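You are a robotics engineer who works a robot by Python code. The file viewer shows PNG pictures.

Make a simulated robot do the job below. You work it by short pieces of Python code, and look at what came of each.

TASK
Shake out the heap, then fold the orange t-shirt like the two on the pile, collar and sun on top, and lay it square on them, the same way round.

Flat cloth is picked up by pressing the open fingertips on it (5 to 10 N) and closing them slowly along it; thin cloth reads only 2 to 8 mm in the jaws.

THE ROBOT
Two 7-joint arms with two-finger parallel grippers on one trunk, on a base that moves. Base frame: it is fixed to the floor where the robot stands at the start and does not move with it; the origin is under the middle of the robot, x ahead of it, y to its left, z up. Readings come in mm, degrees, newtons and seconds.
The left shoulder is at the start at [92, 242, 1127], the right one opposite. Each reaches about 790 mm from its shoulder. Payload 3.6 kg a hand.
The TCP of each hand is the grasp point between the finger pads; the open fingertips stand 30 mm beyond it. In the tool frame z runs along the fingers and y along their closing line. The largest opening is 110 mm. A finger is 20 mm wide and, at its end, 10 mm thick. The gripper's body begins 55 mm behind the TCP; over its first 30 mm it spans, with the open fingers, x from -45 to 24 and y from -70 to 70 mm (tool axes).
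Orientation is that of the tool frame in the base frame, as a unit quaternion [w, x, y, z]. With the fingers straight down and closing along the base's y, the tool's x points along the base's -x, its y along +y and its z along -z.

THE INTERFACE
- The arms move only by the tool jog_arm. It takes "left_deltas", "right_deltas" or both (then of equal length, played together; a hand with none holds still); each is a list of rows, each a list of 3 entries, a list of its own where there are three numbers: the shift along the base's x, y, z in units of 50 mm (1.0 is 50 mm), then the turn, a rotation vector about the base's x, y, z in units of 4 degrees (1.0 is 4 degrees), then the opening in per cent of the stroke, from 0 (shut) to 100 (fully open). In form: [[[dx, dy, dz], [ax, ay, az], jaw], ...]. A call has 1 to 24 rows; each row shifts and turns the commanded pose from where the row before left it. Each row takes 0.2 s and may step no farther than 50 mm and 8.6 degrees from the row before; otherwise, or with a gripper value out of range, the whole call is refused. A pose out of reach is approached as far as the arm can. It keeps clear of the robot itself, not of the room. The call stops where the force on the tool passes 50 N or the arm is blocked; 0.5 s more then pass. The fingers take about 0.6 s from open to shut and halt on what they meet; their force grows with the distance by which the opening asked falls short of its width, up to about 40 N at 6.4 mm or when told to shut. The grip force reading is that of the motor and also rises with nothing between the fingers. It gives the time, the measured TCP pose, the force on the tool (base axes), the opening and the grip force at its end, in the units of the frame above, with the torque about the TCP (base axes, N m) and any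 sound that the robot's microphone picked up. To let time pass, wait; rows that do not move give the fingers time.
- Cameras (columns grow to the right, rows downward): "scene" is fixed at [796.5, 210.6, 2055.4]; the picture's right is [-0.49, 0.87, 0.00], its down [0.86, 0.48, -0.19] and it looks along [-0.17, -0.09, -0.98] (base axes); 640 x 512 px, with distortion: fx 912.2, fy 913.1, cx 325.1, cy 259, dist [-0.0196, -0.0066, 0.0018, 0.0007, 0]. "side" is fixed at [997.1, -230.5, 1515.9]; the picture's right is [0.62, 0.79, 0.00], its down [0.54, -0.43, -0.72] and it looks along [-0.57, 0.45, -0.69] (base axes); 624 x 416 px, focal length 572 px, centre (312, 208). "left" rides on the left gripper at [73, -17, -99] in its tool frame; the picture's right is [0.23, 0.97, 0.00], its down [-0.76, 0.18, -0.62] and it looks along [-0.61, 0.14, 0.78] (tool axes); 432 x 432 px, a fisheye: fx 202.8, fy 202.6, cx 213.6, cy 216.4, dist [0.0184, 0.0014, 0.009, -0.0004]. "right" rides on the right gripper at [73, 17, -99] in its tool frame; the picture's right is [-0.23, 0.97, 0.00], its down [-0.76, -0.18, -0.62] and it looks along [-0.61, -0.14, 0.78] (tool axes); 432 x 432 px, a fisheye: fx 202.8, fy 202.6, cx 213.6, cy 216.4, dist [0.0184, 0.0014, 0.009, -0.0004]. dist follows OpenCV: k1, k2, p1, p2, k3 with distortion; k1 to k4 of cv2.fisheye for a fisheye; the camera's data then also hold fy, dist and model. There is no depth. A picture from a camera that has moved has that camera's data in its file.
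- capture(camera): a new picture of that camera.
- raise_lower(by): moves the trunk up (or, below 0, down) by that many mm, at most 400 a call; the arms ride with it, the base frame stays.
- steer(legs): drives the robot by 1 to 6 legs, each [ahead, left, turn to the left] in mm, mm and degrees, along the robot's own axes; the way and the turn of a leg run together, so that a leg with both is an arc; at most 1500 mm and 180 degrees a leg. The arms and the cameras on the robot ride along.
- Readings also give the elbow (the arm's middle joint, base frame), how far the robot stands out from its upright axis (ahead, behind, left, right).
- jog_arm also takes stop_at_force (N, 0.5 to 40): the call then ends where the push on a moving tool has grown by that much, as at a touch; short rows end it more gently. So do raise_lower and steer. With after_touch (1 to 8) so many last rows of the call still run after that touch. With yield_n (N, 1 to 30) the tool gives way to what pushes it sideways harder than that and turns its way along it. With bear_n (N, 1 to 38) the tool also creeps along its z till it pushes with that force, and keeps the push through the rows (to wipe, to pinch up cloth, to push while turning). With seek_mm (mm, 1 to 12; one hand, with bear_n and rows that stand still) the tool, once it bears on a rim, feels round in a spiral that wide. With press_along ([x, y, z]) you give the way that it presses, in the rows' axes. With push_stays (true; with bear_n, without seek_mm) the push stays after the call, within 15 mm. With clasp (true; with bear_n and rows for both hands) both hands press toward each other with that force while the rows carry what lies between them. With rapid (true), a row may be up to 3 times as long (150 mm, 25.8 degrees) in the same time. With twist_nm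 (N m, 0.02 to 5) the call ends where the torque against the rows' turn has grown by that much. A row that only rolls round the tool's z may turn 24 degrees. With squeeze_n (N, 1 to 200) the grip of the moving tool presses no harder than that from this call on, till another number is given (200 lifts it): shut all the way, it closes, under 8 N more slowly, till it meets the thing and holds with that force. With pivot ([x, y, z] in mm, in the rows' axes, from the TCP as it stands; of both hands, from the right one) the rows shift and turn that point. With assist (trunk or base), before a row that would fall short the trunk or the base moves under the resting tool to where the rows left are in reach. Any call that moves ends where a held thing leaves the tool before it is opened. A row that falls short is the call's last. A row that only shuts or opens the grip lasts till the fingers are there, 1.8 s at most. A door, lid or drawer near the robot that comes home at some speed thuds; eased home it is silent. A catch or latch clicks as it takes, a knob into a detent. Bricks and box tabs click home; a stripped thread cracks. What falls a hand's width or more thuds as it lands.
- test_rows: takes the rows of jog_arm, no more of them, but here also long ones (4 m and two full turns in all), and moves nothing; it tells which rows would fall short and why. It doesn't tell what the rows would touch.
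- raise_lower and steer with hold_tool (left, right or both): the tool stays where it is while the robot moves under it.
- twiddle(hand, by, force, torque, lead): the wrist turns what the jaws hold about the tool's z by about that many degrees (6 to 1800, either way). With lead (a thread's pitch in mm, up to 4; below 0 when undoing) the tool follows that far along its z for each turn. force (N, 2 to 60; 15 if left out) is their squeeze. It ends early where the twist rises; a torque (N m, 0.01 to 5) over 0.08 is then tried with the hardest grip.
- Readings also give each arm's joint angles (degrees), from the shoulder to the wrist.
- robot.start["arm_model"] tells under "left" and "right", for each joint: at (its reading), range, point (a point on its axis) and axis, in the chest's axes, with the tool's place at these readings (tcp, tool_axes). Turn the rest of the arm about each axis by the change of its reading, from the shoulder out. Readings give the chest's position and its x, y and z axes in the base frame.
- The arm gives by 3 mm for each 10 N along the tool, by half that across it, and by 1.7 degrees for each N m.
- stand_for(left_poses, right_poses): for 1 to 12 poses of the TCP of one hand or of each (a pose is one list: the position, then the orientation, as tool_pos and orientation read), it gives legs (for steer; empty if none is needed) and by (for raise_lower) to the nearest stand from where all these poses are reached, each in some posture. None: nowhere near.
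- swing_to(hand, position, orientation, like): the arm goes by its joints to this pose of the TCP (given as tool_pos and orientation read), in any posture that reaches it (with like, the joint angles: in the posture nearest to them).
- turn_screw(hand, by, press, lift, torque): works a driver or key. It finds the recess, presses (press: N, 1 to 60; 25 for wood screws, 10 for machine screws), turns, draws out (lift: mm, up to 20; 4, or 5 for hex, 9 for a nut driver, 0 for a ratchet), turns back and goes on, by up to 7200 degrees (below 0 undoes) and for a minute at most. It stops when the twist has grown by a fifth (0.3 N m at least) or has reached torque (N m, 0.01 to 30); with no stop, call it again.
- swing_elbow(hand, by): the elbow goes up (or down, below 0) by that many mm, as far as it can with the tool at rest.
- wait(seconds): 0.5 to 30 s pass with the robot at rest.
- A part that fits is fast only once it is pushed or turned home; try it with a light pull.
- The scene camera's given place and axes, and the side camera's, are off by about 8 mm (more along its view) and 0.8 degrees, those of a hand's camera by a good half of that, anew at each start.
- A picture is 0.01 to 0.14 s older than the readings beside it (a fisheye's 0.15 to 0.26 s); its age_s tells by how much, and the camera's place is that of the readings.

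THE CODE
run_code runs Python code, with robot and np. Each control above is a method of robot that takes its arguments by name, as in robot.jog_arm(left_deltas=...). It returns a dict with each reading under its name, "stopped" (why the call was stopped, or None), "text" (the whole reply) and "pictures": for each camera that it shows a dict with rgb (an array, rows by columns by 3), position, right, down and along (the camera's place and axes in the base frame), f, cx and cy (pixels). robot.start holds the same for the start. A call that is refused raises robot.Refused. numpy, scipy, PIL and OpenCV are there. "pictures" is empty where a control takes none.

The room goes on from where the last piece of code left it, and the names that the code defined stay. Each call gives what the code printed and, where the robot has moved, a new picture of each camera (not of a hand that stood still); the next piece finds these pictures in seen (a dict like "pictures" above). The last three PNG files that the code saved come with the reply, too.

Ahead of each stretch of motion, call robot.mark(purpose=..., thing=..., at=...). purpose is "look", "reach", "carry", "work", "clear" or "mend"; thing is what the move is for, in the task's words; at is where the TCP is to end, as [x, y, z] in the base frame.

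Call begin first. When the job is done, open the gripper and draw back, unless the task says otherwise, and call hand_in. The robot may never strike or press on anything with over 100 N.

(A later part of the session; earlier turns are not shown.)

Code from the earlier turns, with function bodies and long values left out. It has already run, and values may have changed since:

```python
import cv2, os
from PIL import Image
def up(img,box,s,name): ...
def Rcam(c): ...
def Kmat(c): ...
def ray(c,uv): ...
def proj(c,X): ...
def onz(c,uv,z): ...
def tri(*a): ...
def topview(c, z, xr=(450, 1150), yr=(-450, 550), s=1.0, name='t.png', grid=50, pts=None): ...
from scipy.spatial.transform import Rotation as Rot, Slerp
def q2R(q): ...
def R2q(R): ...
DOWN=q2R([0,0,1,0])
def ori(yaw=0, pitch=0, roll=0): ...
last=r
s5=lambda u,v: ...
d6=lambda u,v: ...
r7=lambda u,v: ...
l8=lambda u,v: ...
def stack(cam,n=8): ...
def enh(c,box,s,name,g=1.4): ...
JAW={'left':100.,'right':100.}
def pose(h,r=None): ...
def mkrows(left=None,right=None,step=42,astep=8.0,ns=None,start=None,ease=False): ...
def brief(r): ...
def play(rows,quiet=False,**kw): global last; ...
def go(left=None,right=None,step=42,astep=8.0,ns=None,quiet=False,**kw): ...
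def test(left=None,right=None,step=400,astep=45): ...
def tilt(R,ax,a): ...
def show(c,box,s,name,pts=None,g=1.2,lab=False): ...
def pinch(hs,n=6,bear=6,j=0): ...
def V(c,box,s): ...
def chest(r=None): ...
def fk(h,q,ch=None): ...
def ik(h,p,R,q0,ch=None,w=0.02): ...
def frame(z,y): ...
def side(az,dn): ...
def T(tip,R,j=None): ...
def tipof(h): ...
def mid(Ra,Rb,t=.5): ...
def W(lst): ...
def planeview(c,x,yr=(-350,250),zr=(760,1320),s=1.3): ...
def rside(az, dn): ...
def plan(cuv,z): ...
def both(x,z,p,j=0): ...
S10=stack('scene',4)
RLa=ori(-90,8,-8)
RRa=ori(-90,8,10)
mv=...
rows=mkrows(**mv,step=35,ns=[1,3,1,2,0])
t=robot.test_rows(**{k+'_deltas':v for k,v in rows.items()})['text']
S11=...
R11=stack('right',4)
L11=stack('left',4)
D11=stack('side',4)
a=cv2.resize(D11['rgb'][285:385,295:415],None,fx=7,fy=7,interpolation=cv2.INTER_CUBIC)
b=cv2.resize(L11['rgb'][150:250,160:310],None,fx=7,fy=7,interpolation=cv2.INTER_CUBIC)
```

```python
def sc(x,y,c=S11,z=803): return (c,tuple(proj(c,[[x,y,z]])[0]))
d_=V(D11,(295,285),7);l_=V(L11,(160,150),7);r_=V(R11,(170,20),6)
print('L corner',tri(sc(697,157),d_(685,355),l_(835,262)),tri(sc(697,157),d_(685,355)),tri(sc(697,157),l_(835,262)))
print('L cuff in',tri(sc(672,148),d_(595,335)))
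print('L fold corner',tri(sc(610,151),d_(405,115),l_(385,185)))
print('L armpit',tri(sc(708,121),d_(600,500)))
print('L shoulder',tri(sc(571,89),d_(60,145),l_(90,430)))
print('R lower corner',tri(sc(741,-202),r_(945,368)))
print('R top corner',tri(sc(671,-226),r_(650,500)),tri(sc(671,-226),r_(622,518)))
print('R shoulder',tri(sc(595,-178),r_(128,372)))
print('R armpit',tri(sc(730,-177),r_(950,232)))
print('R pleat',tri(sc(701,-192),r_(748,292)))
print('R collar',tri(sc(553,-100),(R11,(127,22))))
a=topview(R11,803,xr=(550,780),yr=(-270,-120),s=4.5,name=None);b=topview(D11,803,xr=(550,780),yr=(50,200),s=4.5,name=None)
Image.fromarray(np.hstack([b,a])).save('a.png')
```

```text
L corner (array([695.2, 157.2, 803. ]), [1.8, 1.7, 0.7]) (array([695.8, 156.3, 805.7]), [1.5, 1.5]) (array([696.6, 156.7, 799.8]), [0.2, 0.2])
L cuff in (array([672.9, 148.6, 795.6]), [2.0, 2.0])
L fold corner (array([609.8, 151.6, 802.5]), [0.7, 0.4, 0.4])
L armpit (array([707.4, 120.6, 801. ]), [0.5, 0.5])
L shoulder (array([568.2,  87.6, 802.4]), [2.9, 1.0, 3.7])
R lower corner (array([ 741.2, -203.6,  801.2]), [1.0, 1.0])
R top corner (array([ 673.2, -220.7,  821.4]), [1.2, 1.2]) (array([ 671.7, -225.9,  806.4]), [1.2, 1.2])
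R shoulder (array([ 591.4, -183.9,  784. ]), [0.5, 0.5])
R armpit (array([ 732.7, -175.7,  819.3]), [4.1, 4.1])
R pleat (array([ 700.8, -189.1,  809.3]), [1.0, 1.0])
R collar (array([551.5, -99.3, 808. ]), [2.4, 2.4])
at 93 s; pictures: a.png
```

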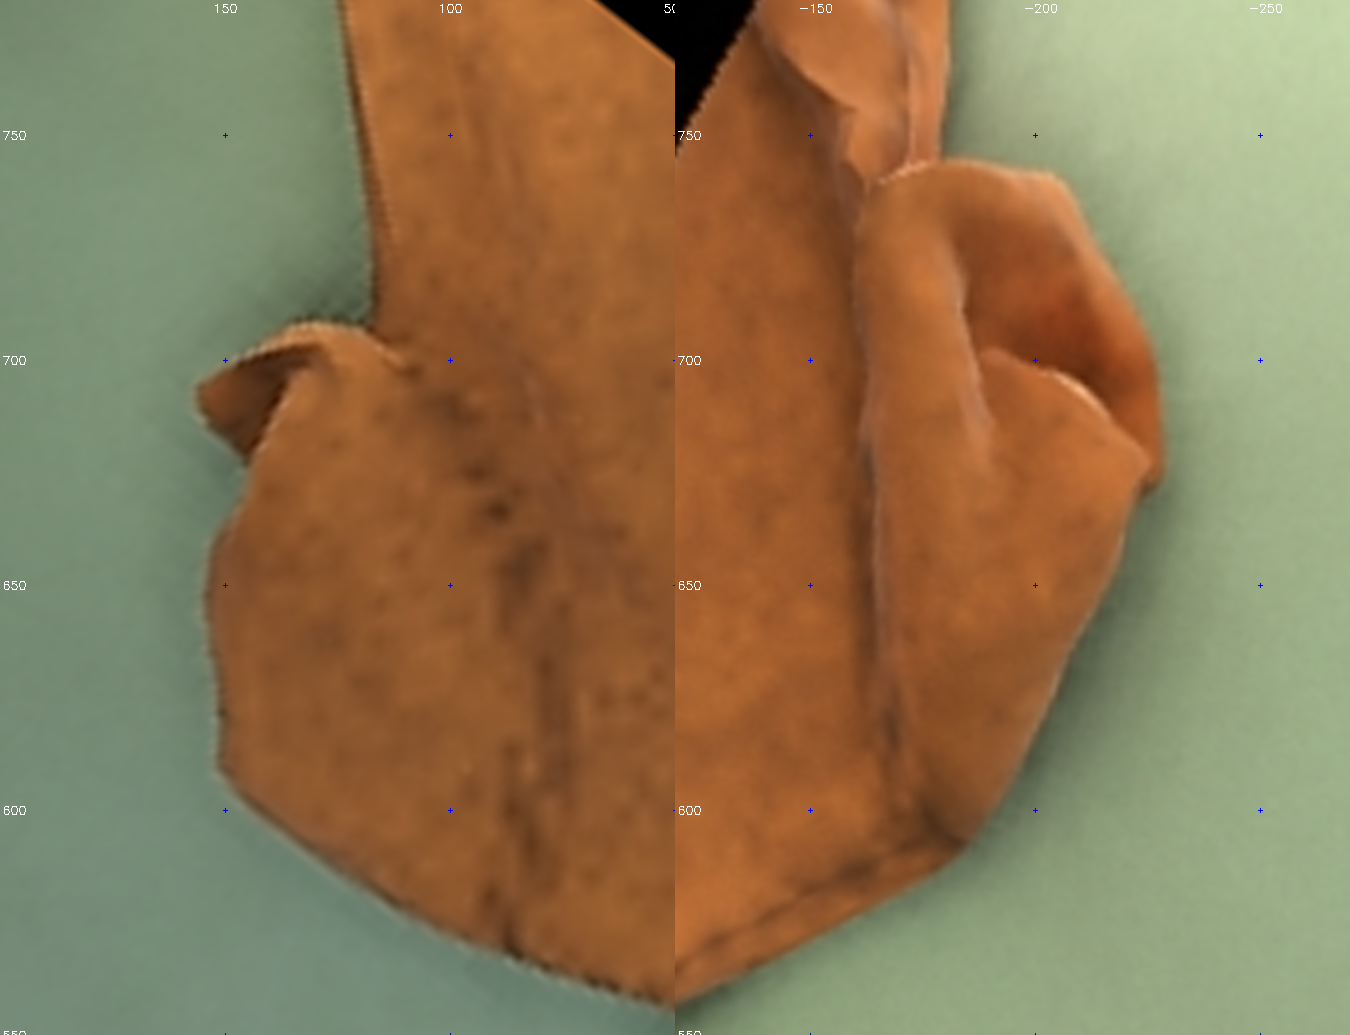

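```python
O=np.array([545,-47.]);TH=4.6
U=np.array([np.cos(np.radians(TH)),np.sin(np.radians(TH))]);Vv=np.array([-U[1],U[0]])
ZT=797.
def sh(a,l,h=0): return np.r_[O+a*U+l*Vv,ZT+h]
def unsh(p): d=np.array(p[:2])-O; return np.array([d@U,d@Vv]).round(1)
for n,p in dict(Rcuff=(705,-222),Rlow=(741,-203),Rarm=(730,-177),Rsh=(595,-180),Rhem=(984,-168),Rside=(945,-174),Lroll=(640,151),Lsh=(571,89),Larm=(707,121),Lside=(945,143)).items(): print(n,unsh(p))
def hand(yaw,pitch=0,roll=0): # yaw of the closing line, pitch about the closing line, roll about the finger's width
    return Rot.from_euler('z',yaw,degrees=True)*Rot.from_euler('y',-pitch,degrees=True)*Rot.from_euler('x',roll,degrees=True)*DOWN
def chest_at(bx,by,hd):
    c,A=chest(); b=np.array(last['robot x, y, heading']); Rz=Rot.from_euler('z',hd-b[2],degrees=True).as_matrix()
    return np.r_[bx,by,0]+Rz@(c-np.r_[b[:2],0]),Rz@A
def segd(a,b,c,d):
    t=np.linspace(0,1,15)[:,None];P_=a+(b-a)*t;Q=c+(d-c)*t
    return np.linalg.norm(P_[:,None]-Q[None],axis=2).min()
def evalpath(Ls,Rs,base):
    ch=chest_at(*base); q={'left':np.array([100,40,-90,100,110,-105,60.]),'right':np.array([120,40,-110,100,-105,90,-100.])}
    for a,b in zip(Ls,Rs):
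        out=[];P_={}
        for h,w in (('left',a),('right',b)):
            q[h],e,el=ik(h,w[0],w[1],q[h],ch); p,_,pts=fk(h,q[h],ch); P_[h]=[pts[1],pts[3],pts[5],p]; out.append((q[h].astype(int).tolist(),e))
        d=min(segd(P_['left'][i],P_['left'][i+1],P_['right'][j],P_['right'][j+1]) for i in range(3) for j in range(3))
        print('  ',out,'gap',round(d))
Ls=[T(sh(405,-155),hand(4,28)),T(sh(405,-95,55),hand(4,28)),T(sh(405,-48,8),hand(4,28))]
Rs=[T(sh(145,-185),hand(22,15)),T(sh(140,-100,110),hand(4,15)),T(sh(140,15,10),hand(-20,15))]
for base in [(233,-41,0),(233,-80,-25),(260,-100,-25),(250,-60,-35)]:
    print(base);evalpath(Ls,Rs,base)
```

```text
Rcuff [ 145.4 -187.3]
Rlow [ 182.9 -171.2]
Rarm [ 174.  -144.4]
Rsh [  39.2 -136.6]
Rhem [ 427.9 -155.8]
Rside [ 388.5 -158.7]
Lroll [110.6 189.7]
Lsh [ 36.8 133.5]
Larm [175.  154.5]
Lside [413.9 157.3]
(233, -41, 0)
   [([85, -23, -90, 21, 69, -59, 74], 52.9), ([104, 46, -117, 120, -135, 69, -139], 0.0)] gap 177
   [([92, -23, -90, 15, 81, -70, 69], 16.3), ([118, 30, -110, 122, -124, 86, -116], 0.0)] gap 131
   [([87, -21, -82, 12, 72, -67, 63], 3.1), ([106, 2, -114, 100, -129, 87, -83], 0.0)] gap 48
(233, -80, -25)
   [([76, 22, -68, 64, 66, -94, 98], 0.0), ([105, 2, -117, 91, -114, 61, -150], 0.0)] gap 207
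   [([83, 36, -75, 81, 78, -99, 104], 0.0), ([114, -9, -103, 90, -116, 83, -133], 0.0)] gap 180
   [([72, 42, -68, 85, 71, -95, 99], 0.0), ([77, -23, -90, 75, -163, 106, -122], 27.4)] gap 177
(260, -100, -25)
   [([74, 28, -70, 77, 68, -99, 105], 0.0), ([106, 1, -116, 97, -119, 63, -143], 0.0)] gap 200
   [([83, 42, -78, 91, 80, -101, 109], 0.0), ([114, -10, -102, 94, -118, 84, -127], 0.0)] gap 184
   [([70, 47, -69, 94, 71, -97, 104], 0.0), ([76, -23, -92, 80, -164, 106, -117], 33.8)] gap 187
(250, -60, -35)
   [([72, 38, -68, 81, 70, -100, 111], 0.0), ([104, -6, -115, 84, -111, 62, -160], 0.0)] gap 206
   [([81, 52, -77, 95, 81, -102, 114], 0.0), ([112, -16, -101, 86, -116, 83, -140], 0.0)] gap 191
   [([66, 57, -65, 98, 73, -97, 109], 0.0), ([73, -23, -91, 82, -164, 100, -124], 48.6)] gap 211
at 93 s; pictures: none, as the robot has not moved
```

```python
Rs=[T(sh(145,-185),hand(22,10)),T(sh(140,-100,110),hand(4,10,5)),T(sh(140,15,10),hand(-20,10,12))]
for base in [(260,-41,-20),(270,-41,-15),(280,-60,-12),(260,-20,-25),(285,-41,-10)]:
    print(base);evalpath(Ls,Rs,base)
```

```text
(260, -41, -20)
   [([80, 8, -76, 54, 67, -91, 99], 0.0), ([108, 14, -119, 101, -115, 64, -150], 0.0)] gap 184
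   [([85, 22, -78, 75, 78, -101, 107], 0.0), ([115, 8, -105, 104, -110, 78, -131], 0.0)] gap 176
   [([75, 29, -72, 80, 70, -98, 104], 0.0), ([97, -10, -106, 92, -131, 78, -95], 0.0)] gap 172
(270, -41, -15)
   [([83, -1, -80, 45, 68, -87, 96], 0.0), ([108, 23, -119, 109, -120, 66, -145], 0.0)] gap 188
   [([86, 14, -79, 69, 77, -100, 104], 0.0), ([116, 15, -106, 111, -112, 79, -125], 0.0)] gap 176
   [([76, 21, -73, 76, 69, -98, 102], 0.0), ([100, -5, -109, 100, -131, 76, -86], 0.0)] gap 170
(280, -60, -12)
   [([82, -1, -81, 49, 69, -88, 97], 0.0), ([107, 25, -119, 114, -125, 69, -139], 0.0)] gap 190
   [([86, 13, -80, 71, 77, -100, 104], 0.0), ([116, 16, -105, 115, -114, 80, -120], 0.0)] gap 174
   [([76, 20, -74, 77, 69, -98, 101], 0.0), ([101, -5, -110, 102, -132, 77, -81], 0.0)] gap 169
(260, -20, -25)
   [([78, 13, -72, 58, 66, -95, 103], 0.0), ([108, 10, -119, 96, -110, 63, -157], 0.0)] gap 190
   [([85, 28, -79, 78, 79, -102, 111], 0.0), ([115, 5, -105, 100, -108, 77, -137], 0.0)] gap 185
   [([74, 34, -72, 84, 71, -100, 108], 0.0), ([96, -12, -105, 90, -130, 78, -100], 0.0)] gap 178
(285, -41, -10)
   [([84, -10, -84, 38, 70, -83, 93], 0.0), ([107, 31, -119, 118, -127, 70, -140], 0.0)] gap 182
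   [([87, 7, -81, 65, 77, -98, 103], 0.0), ([116, 22, -106, 120, -116, 81, -119], 0.0)] gap 180
   [([78, 14, -76, 72, 69, -97, 101], 0.0), ([103, 0, -112, 108, -132, 75, -77], 0.0)] gap 172
at 93 s; pictures: none, as the robot has not moved
```

```python
gL=sh(408,-152); gR=sh(148,-187)
RL=hand(4,28,-2);RR=hand(20,10,-2)
print('outer finger lower?',(RL.apply([0,-20,0])[2]),(RR.apply([0,-20,0])[2]))
if RL.apply([0,-20,0])[2]>0: RL=hand(4,28,2);RR=hand(20,10,2)
robot.mark(purpose="reach",thing="orange t-shirt (right hem corner and cuff)",at=T(gL,RL)[0].tolist())
r=robot.steer(legs=[[38,0,-15]]); last={**last,**r}; brief(r)
zL=RL.apply([0,0,1]);zR=RR.apply([0,0,1])
mv=dict(left=[T(gL-70*zL+[-20,30,25],RL,38),T(gL-50*zL,RL,38)],right=[T(gR-70*zR+[-10,-15,15],RR,34),T(gR-50*zR,RR,34)])
rows=mkrows(**mv,astep=8.3,ns=[0,2])
t=robot.test_rows(**{k+'_deltas':v for k,v in rows.items()})['text'];print(t)
if t.startswith('every'): play(rows)
```

```text
outer finger lower? 0.6162885321092259 0.687385898576939
t 94.4 stopped None
left [685.6, 80.6, 929.8] z [-0.  0. -1.] y [ 0.97 -0.26 -0.  ] F [0.0, -0.1, -0.1] open 55.1 grip 0.0 q [99.9, 60.4, -90.1, 136.1, 123.5, -109.0, 20.6] elb [659.1, 368.0, 1122.8]
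right [566.8, -353.2, 930.7] z [-0. -0. -1.] y [ 0.96 -0.27 -0.  ] F [-0.1, -0.2, -0.1] open 54.8 grip 0.0 q [131.9, 53.9, -126.0, 136.6, -109.3, 83.4, -37.2] elb [411.9, -577.9, 1216.0]
trunk travel left (down, up): [-245.0, 518.0] | robot x, y, heading: [269.0, -43.5, -14.9] | chest position: [339.2, -62.0, 1132.0]
every row is in reach
t 98.5 stopped None
left [926.4, -170.9, 868.0] z [ 0.46  0.07 -0.88] y [-0.09  1.    0.04] F [-0.3, -0.1, 0.1] open 42.9 grip 0.1 q [94.2, 2.9, -96.3, 58.0, 86.0, -91.4, 108.1] elb [715.9, 74.1, 1085.0]
right [695.2, -229.9, 874.4] z [ 0.15  0.09 -0.98] y [-0.35  0.94  0.04] F [-0.1, -0.2, 0.0] open 38.9 grip 0.1 q [120.5, 22.0, -124.9, 112.9, -106.6, 59.1, -142.8] elb [549.1, -466.9, 1210.0]
left joints allow a turn about the tool's z of: [280.0, -60.0] | right joints allow a turn about the tool's z of: [350.0, -30.0] | trunk travel left (down, up): [-245.0, 518.0] | robot x, y, heading: [269.0, -43.5, -14.9] | chest position: [339.2, -62.5, 1132.5]
at 98 s; pictures: scene, right, left, side
```

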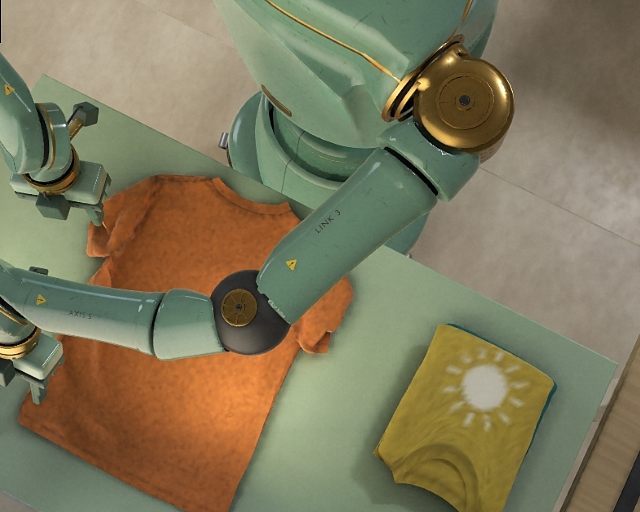

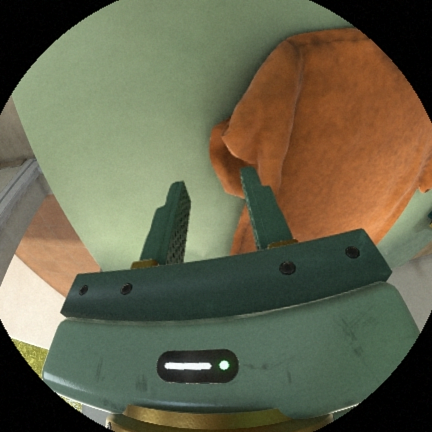

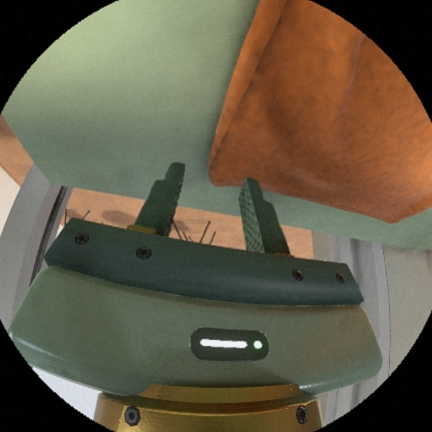

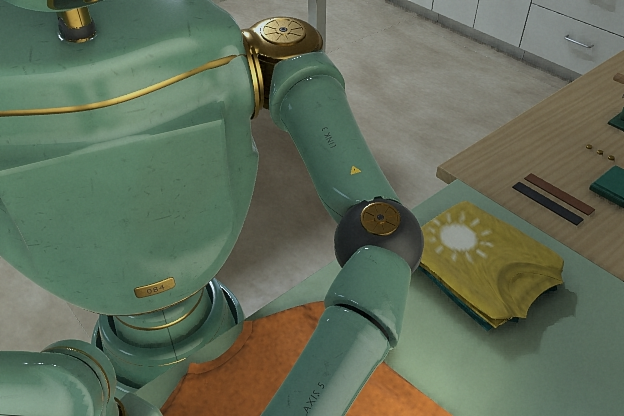

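```python
def fing(g,R,op):
    return [np.array(g)+R.apply([sx*10,sy*(op/2+t),0]) for sy in (1,-1) for t in (0,10) for sx in (1,-1)]
L12=stack('left',3);R12=stack('right',3)
a=topview(L12,ZT,xr=(850,1020),yr=(-230,-80),s=4.5,name=None,pts=fing(gL,RL,42));b=topview(R12,ZT+3,xr=(600,770),yr=(-280,-130),s=4.5,name=None,pts=fing(gR,RR,38))
Image.fromarray(np.hstack([a,b])).save('a.png')
show(R12,(190,90,310,220),7,'b.png',fing(gR,RR,38))
print(tri((L12,(211,184)),sc(985,-168)))
print(tri((L12,(398,221)),(L11,(389,224))))
topview(L12,ZT,xr=(750,1050),yr=(-230,200),s=2,name='c.png')
```

```text
(array([ 982.5, -163.1,  811.1]), [2.6, 2.6])
(array([950.9, 152.3, 805.5]), [0.8, 0.8])
at 98 s; pictures: a.png, b.png, c.png
```

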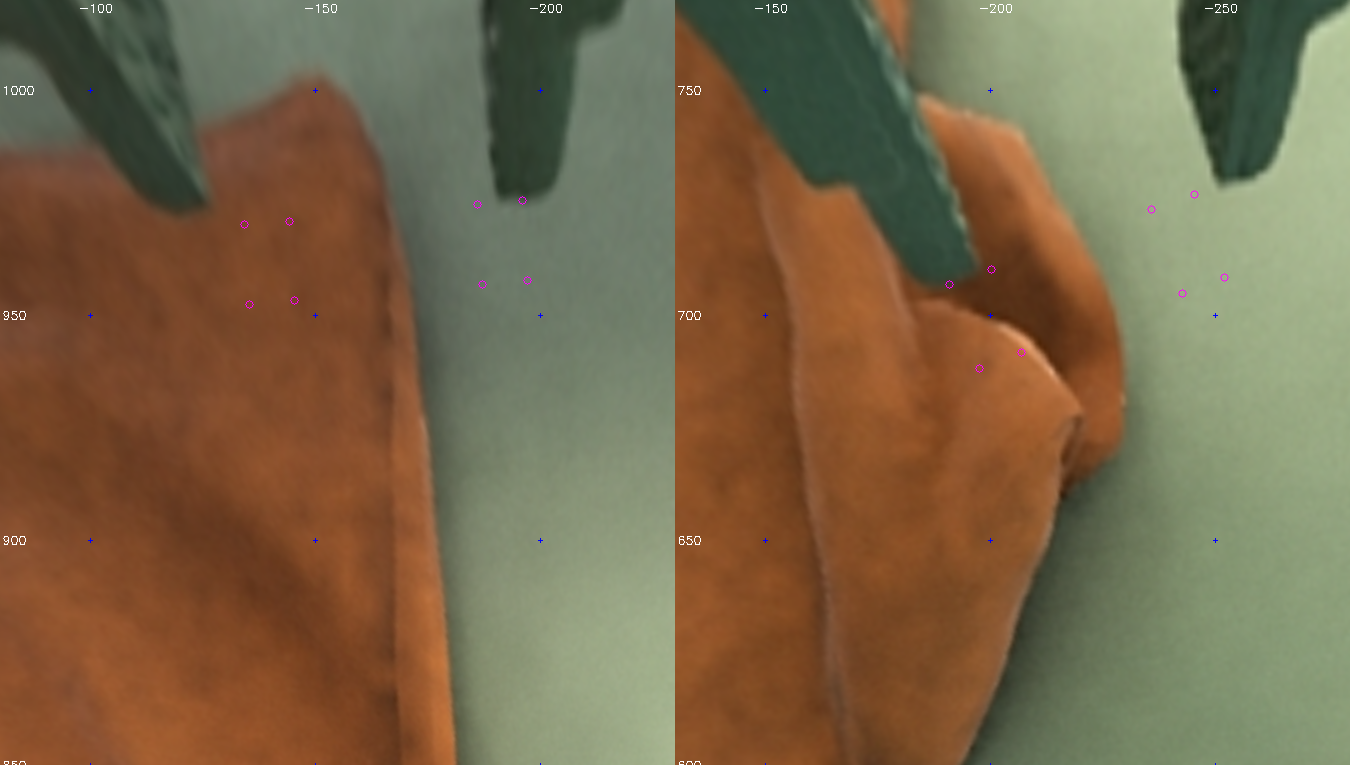

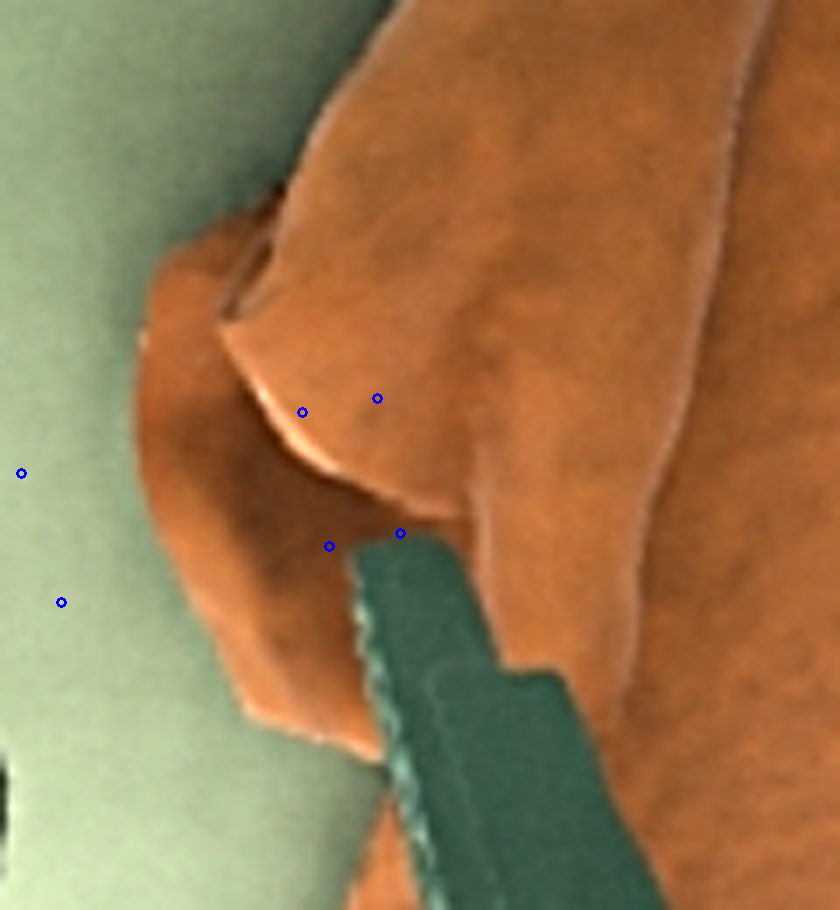

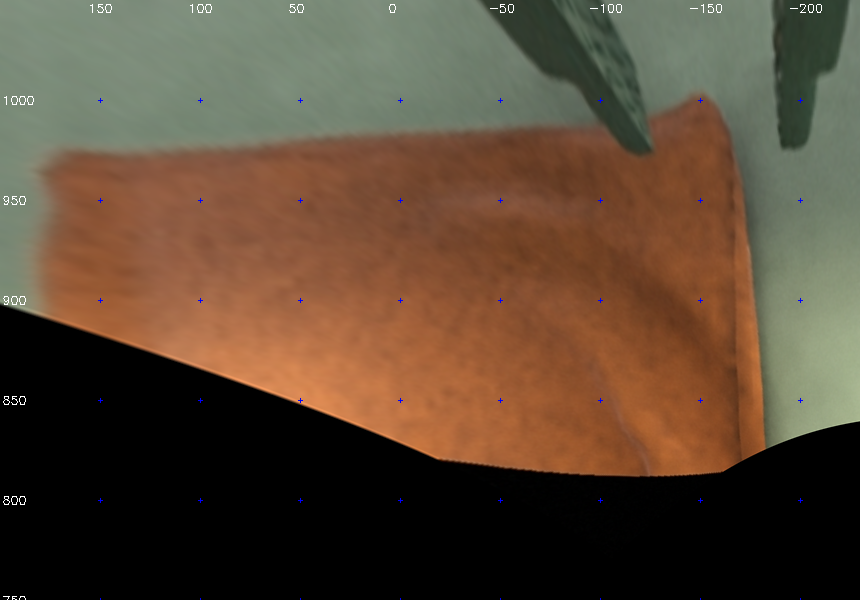

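```python
gL=np.array([964,-168,802.]); gR=np.array([716,-217,798.]); RR=hand(27,5,2); RL=hand(4,28,2)
zL=RL.apply([0,0,1]);zR=RR.apply([0,0,1])
robot.mark(purpose="reach",thing="orange t-shirt (right hem corner and cuff)",at=T(gL,RL)[0].tolist())
go(left=[T(gL-30*zL,RL,31),T(gL-12*zL,RL,31)],right=[T(gR-30*zR,RR,28),T(gR-11*zR,RR,28)],step=25,quiet=True)
r=go(left=[T(gL+12*zL,RL,31)],right=[T(gR+11*zR,RR,28)],step=4,stop_at_force=3)
r=play({h:[[[0,0,0],[0,0,0],JAW[h]]]*4 for h in ('left','right')},bear_n=6)
print(tipof('left'),tipof('right'))
```

```text
t 100.8 stopped stopped in row 3 (left hand): the force on the tool changed by as much as was asked; the commanded pose now lies on the row's line, as far along as the tool got
left [946.8, -170.4, 834.7] z [ 0.47  0.07 -0.88] y [-0.09  1.    0.03] F [-0.2, -0.6, 1.2] open 34.0 grip 0.2 q [90.2, -0.7, -96.0, 46.9, 81.5, -83.9, 100.1] elb [706.1, 56.2, 1065.0]
right [713.8, -220.0, 834.0] z [ 0.06  0.07 -1.  ] y [-0.46  0.89  0.04] F [-0.2, -0.2, 0.0] open 30.7 grip 0.0 q [114.3, 16.1, -125.7, 101.7, -100.9, 59.6, -157.2] elb [570.9, -441.0, 1179.0]
left joints allow a turn about the tool's z of: [270.0, -70.0] | right joints allow a turn about the tool's z of: [360.0, -10.0] | trunk travel left (down, up): [-246.0, 517.0] | robot x, y, heading: [269.0, -43.5, -14.9] | chest position: [339.2, -62.4, 1132.5] | stopped in row 3 (left hand): the force on the tool changed by as much as was asked; the commanded pose now lies on the row's line, as far along as the tool got
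t 102.2 stopped None
left [947.3, -170.5, 834.2] z [ 0.47  0.07 -0.88] y [-0.09  1.    0.03] F [-1.3, -0.6, 5.5] open 34.0 grip 0.0 q [90.1, -1.1, -95.9, 45.9, 81.3, -83.7, 99.5] elb [704.8, 54.1, 1064.2]
right [713.9, -218.8, 828.9] z [ 0.06  0.07 -1.  ] y [-0.46  0.89  0.03] F [-1.0, -1.4, 6.3] open 30.7 grip 0.1 q [113.6, 15.4, -126.0, 100.8, -101.0, 59.7, -157.4] elb [572.9, -437.1, 1176.1]
left joints allow a turn about the tool's z of: [270.0, -70.0] | right joints allow a turn about the tool's z of: [360.0, -10.0] | trunk travel left (down, up): [-246.0, 517.0] | robot x, y, heading: [269.0, -43.5, -14.9] | chest position: [338.3, -62.3, 1132.5]
[ 961.3673255  -168.4781954   807.77988154] [ 715.7352221  -216.69297538  799.03040999]
at 102 s; pictures: scene, right, left, side
```

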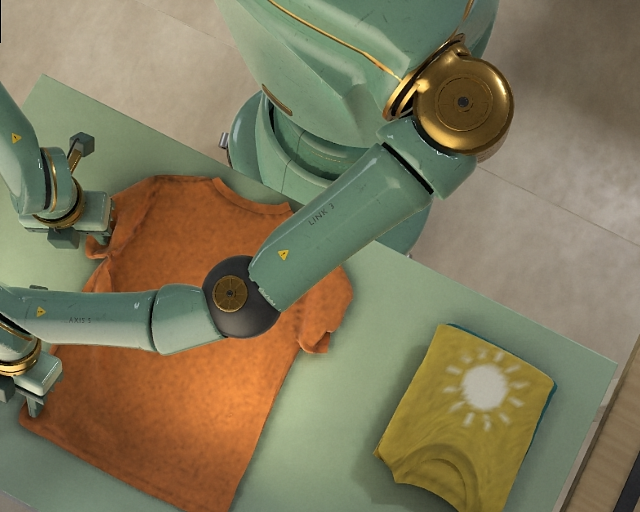

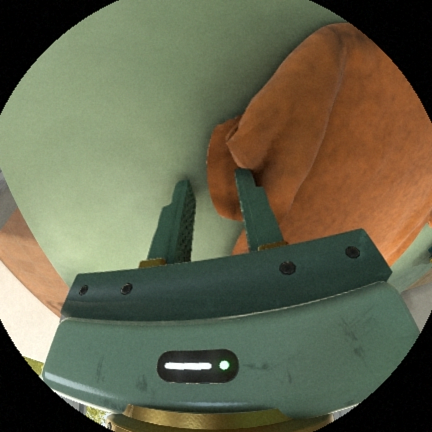

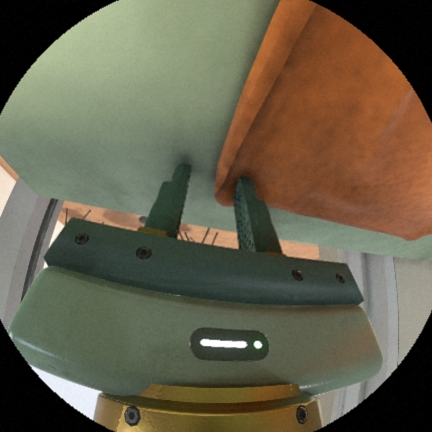

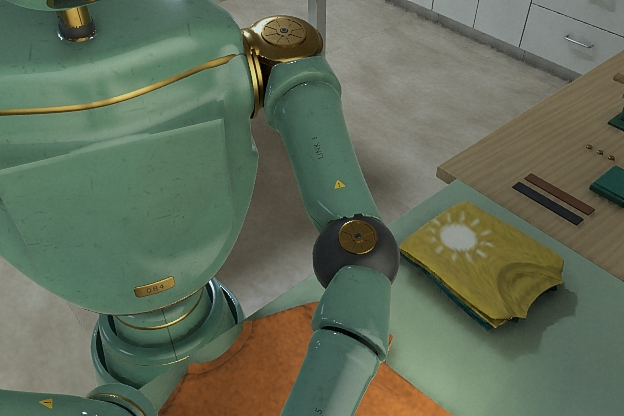

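```python
def pinch2(shift,n=5,bear=6):
    rows={}
    for h,d in shift.items():
        rows[h]=[[(np.array(d,float)/n/50).tolist(),[0,0,0],float(JAW[h]*(1-(i+1)/n))] for i in range(n)]+[[[0,0,0],[0,0,0],0.]]
    return play(rows,bear_n=bear)
robot.mark(purpose="work",thing="orange t-shirt (fold the right side in)",at=T(sh(405,-52,14),RL)[0].tolist())
r=pinch2({'left':[-0.5,6,0],'right':[-1,2,0]})
print(tipof('left'),tipof('right'),unsh(tipof('left')),unsh(tipof('right')))
```

```text
t 103.7 stopped None
left [947.4, -165.0, 834.7] z [ 0.47  0.07 -0.88] y [-0.08  1.    0.03] F [-1.1, -0.8, 7.2] open 2.2 grip 39.7 q [90.1, 0.5, -95.9, 48.4, 81.1, -84.0, 100.2] elb [708.1, 62.0, 1064.0]
right [713.5, -217.2, 829.6] z [ 0.06  0.08 -1.  ] y [-0.46  0.89  0.04] F [-0.2, 0.2, 4.6] open 1.9 grip 39.7 q [113.5, 15.4, -125.8, 100.9, -100.9, 59.6, -157.4] elb [574.0, -437.0, 1176.1]
left joints allow a turn about the tool's z of: [270.0, -70.0] | right joints allow a turn about the tool's z of: [360.0, -10.0] | trunk travel left (down, up): [-246.0, 517.0] | robot x, y, heading: [269.0, -43.6, -14.9] | chest position: [338.2, -62.3, 1132.4]
[ 961.52875732 -163.03478193  808.30840788] [ 715.29278577 -214.91854539  799.7406483 ] [ 405.9 -149.1] [ 156.3 -181. ]
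at 104 s; pictures: scene, right, left, side
```

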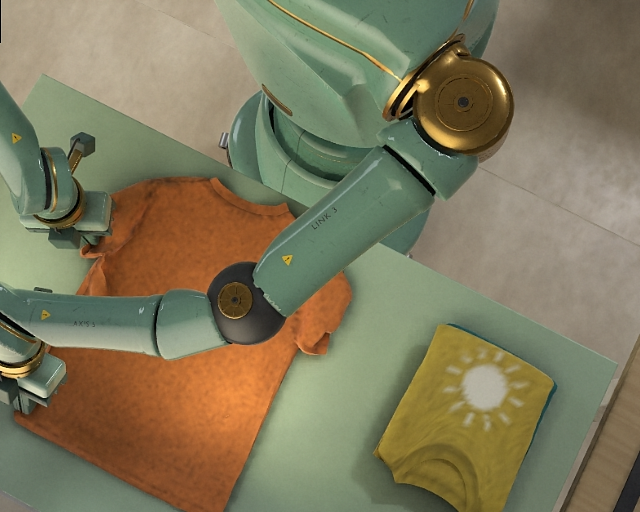

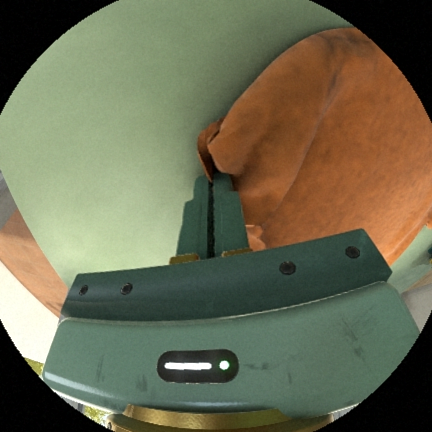

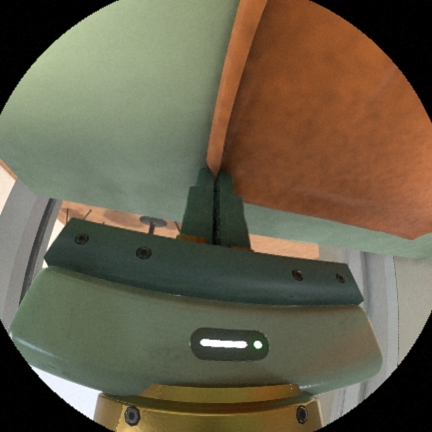

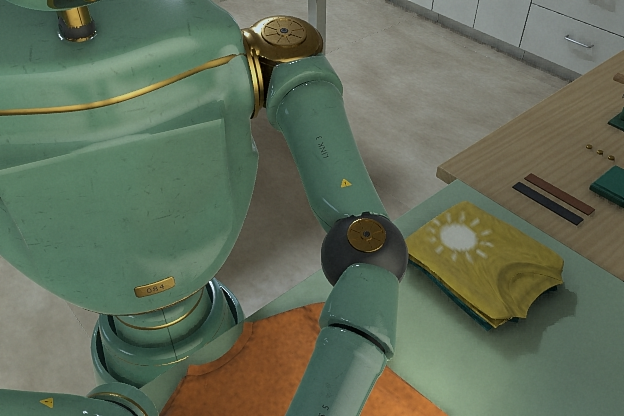

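```python
def shirtlines(c,name,z=799,ls=(-89,0,89),xr=(510,1030),yr=(-300,230),s=2):
    im=topview(c,z,xr=xr,yr=yr,s=s,name=None)
    f=lambda p:(int((yr[1]-p[1])*s),int((xr[1]-p[0])*s))
    for l in ls: cv2.line(im,f(sh(0,l)),f(sh(440,l)),(0,255,255),1)
    Image.fromarray(im).save(name)
S13=stack('scene',3); shirtlines(S13,'a.png')
```

```text
at 104 s; pictures: a.png
```

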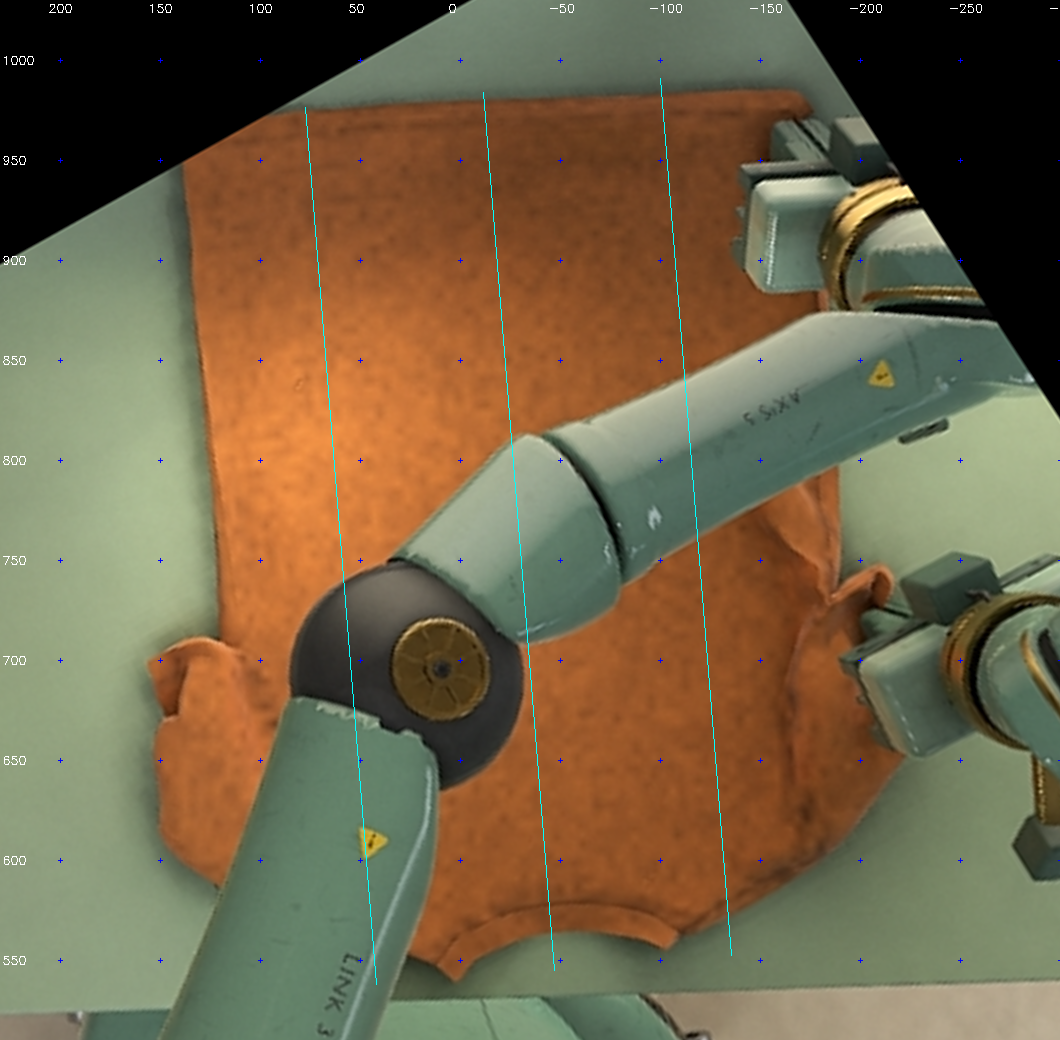

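```python
def setframe(o,th):
    global O,TH,U,Vv
    O=np.array(o,float);TH=th;U=np.array([np.cos(np.radians(TH)),np.sin(np.radians(TH))]);Vv=np.array([-U[1],U[0]])
setframe((548,-51),4.3);ZT=799.
aL=unsh(tipof('left'))[0];aR=unsh(tipof('right'))[0];print(unsh(tipof('left')),unsh(tipof('right')))
Lp=[(-140,20),(-130,36),(-110,52),(-80,56),(-58,42),(-48,26)]
Rp=[(-178,16,32,5,2),(-168,44,30,2,2),(-130,78,12,-2,4),(-72,86,-12,0,8),(-30,54,-28,5,10),(-10,20,-35,8,10)]
mv=dict(left=[T(sh(aL+1,l,h),hand(4,28,0),0) for l,h in Lp],right=[T(sh(aR-3,l,h),hand(y,p,ro),0) for l,h,y,p,ro in Rp])
rows=mkrows(**mv,step=22,astep=7);print(len(rows['left']))
t=robot.test_rows(**{k+'_deltas':v for k,v in rows.items()})['text'];print(t)
if t.startswith('every'):
    robot.mark(purpose="work",thing="orange t-shirt (fold the right side in)",at=mv['left'][-1][0].tolist())
    play(rows)
    S14=stack('scene',3); shirtlines(S14,'a.png')
```

```text
[ 404.  -142.7] [ 154.5 -176. ]
15
every row is in reach
t 107.3 stopped None
left [941.6, -68.4, 848.1] z [ 0.46  0.03 -0.89] y [-0.07  1.   -0.  ] F [-0.4, -0.3, 0.2] open 2.2 grip 39.7 q [92.3, 22.6, -96.1, 76.5, 81.0, -86.0, 106.1] elb [728.9, 180.1, 1076.8]
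right [693.4, -51.5, 845.1] z [ 0.21  0.06 -0.98] y [0.54 0.82 0.17] F [-0.1, -0.3, 0.1] open 1.9 grip 39.9 q [114.7, -9.4, -119.9, 97.3, -110.9, 62.6, -69.2] elb [603.9, -304.0, 1183.0]
left joints allow a turn about the tool's z of: [280.0, -70.0] | right joints allow a turn about the tool's z of: [270.0, -100.0] | trunk travel left (down, up): [-246.0, 517.0] | robot x, y, heading: [269.0, -43.5, -14.9] | chest position: [339.6, -62.4, 1131.7]
at 107 s; pictures: scene, right, left, side, a.png
```

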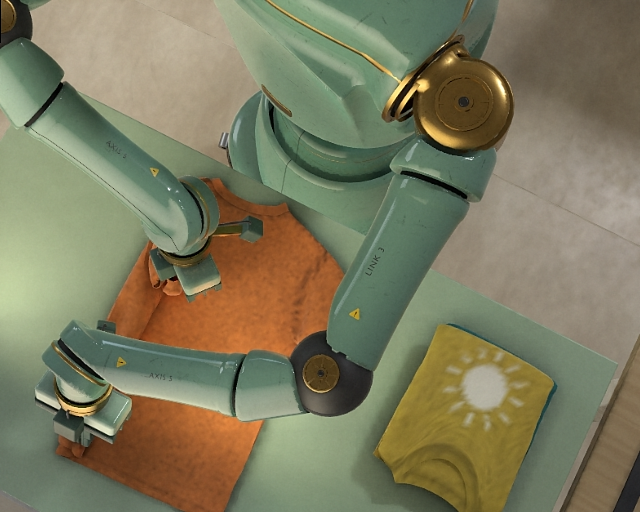

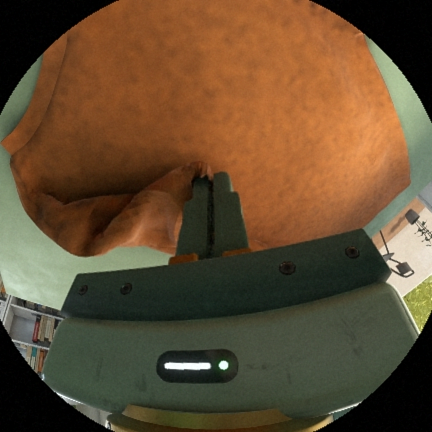

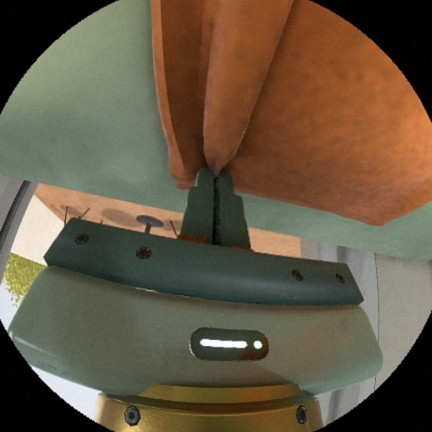

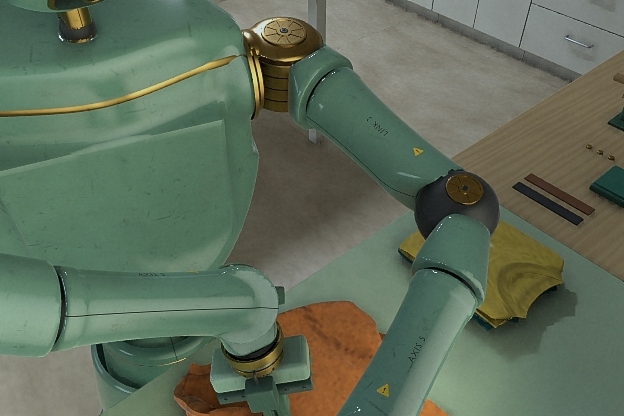

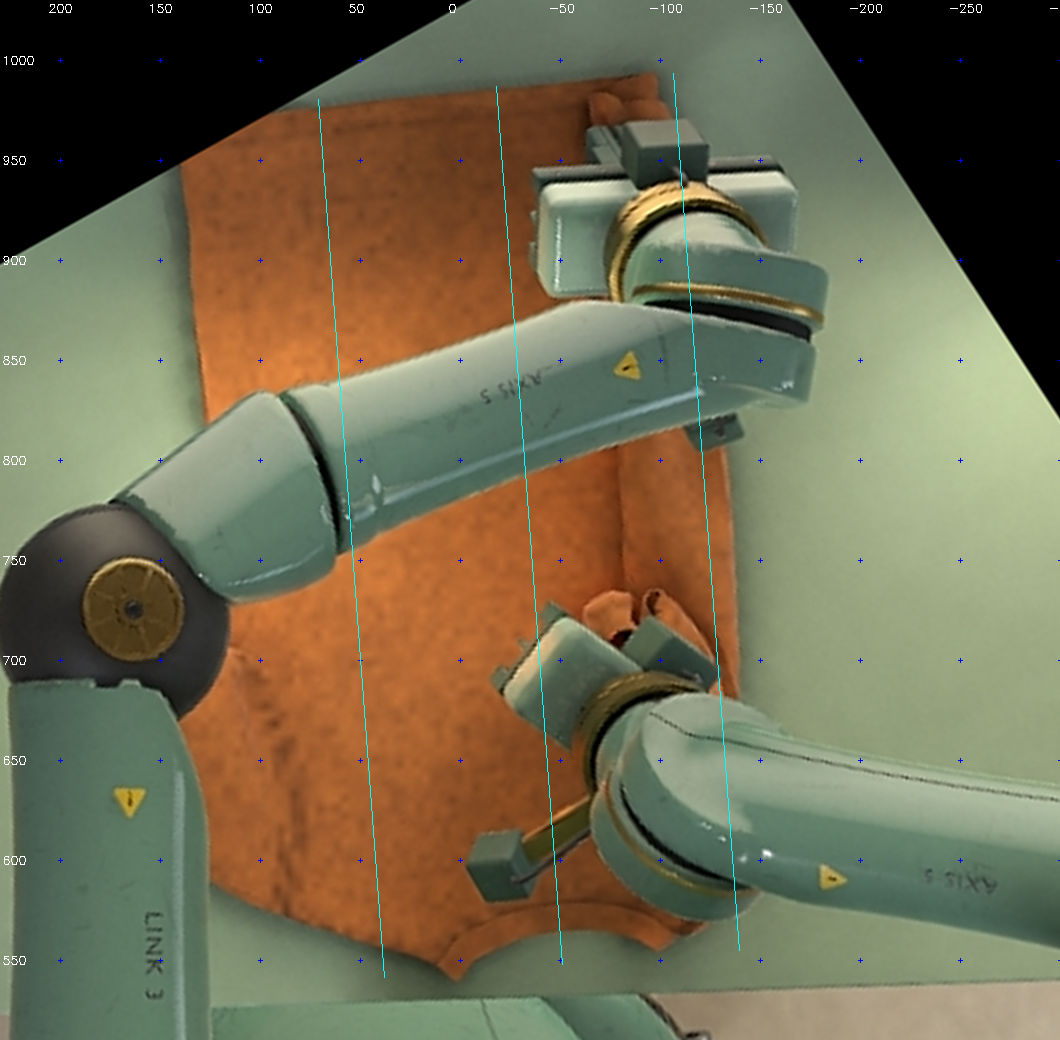

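```python
R14=stack('right',3);L14=stack('left',3);D14=stack('side',3)
show(R14,(0,110,270,290),5,'a.png',g=1.6)
shirtlines(R14,'b.png',z=805,xr=(530,800),yr=(-220,50),s=3.5)
shirtlines(L14,'c.png',z=808,xr=(780,1020),yr=(-200,40),s=3.5)
```

```text
at 107 s; pictures: a.png, b.png, c.png
```

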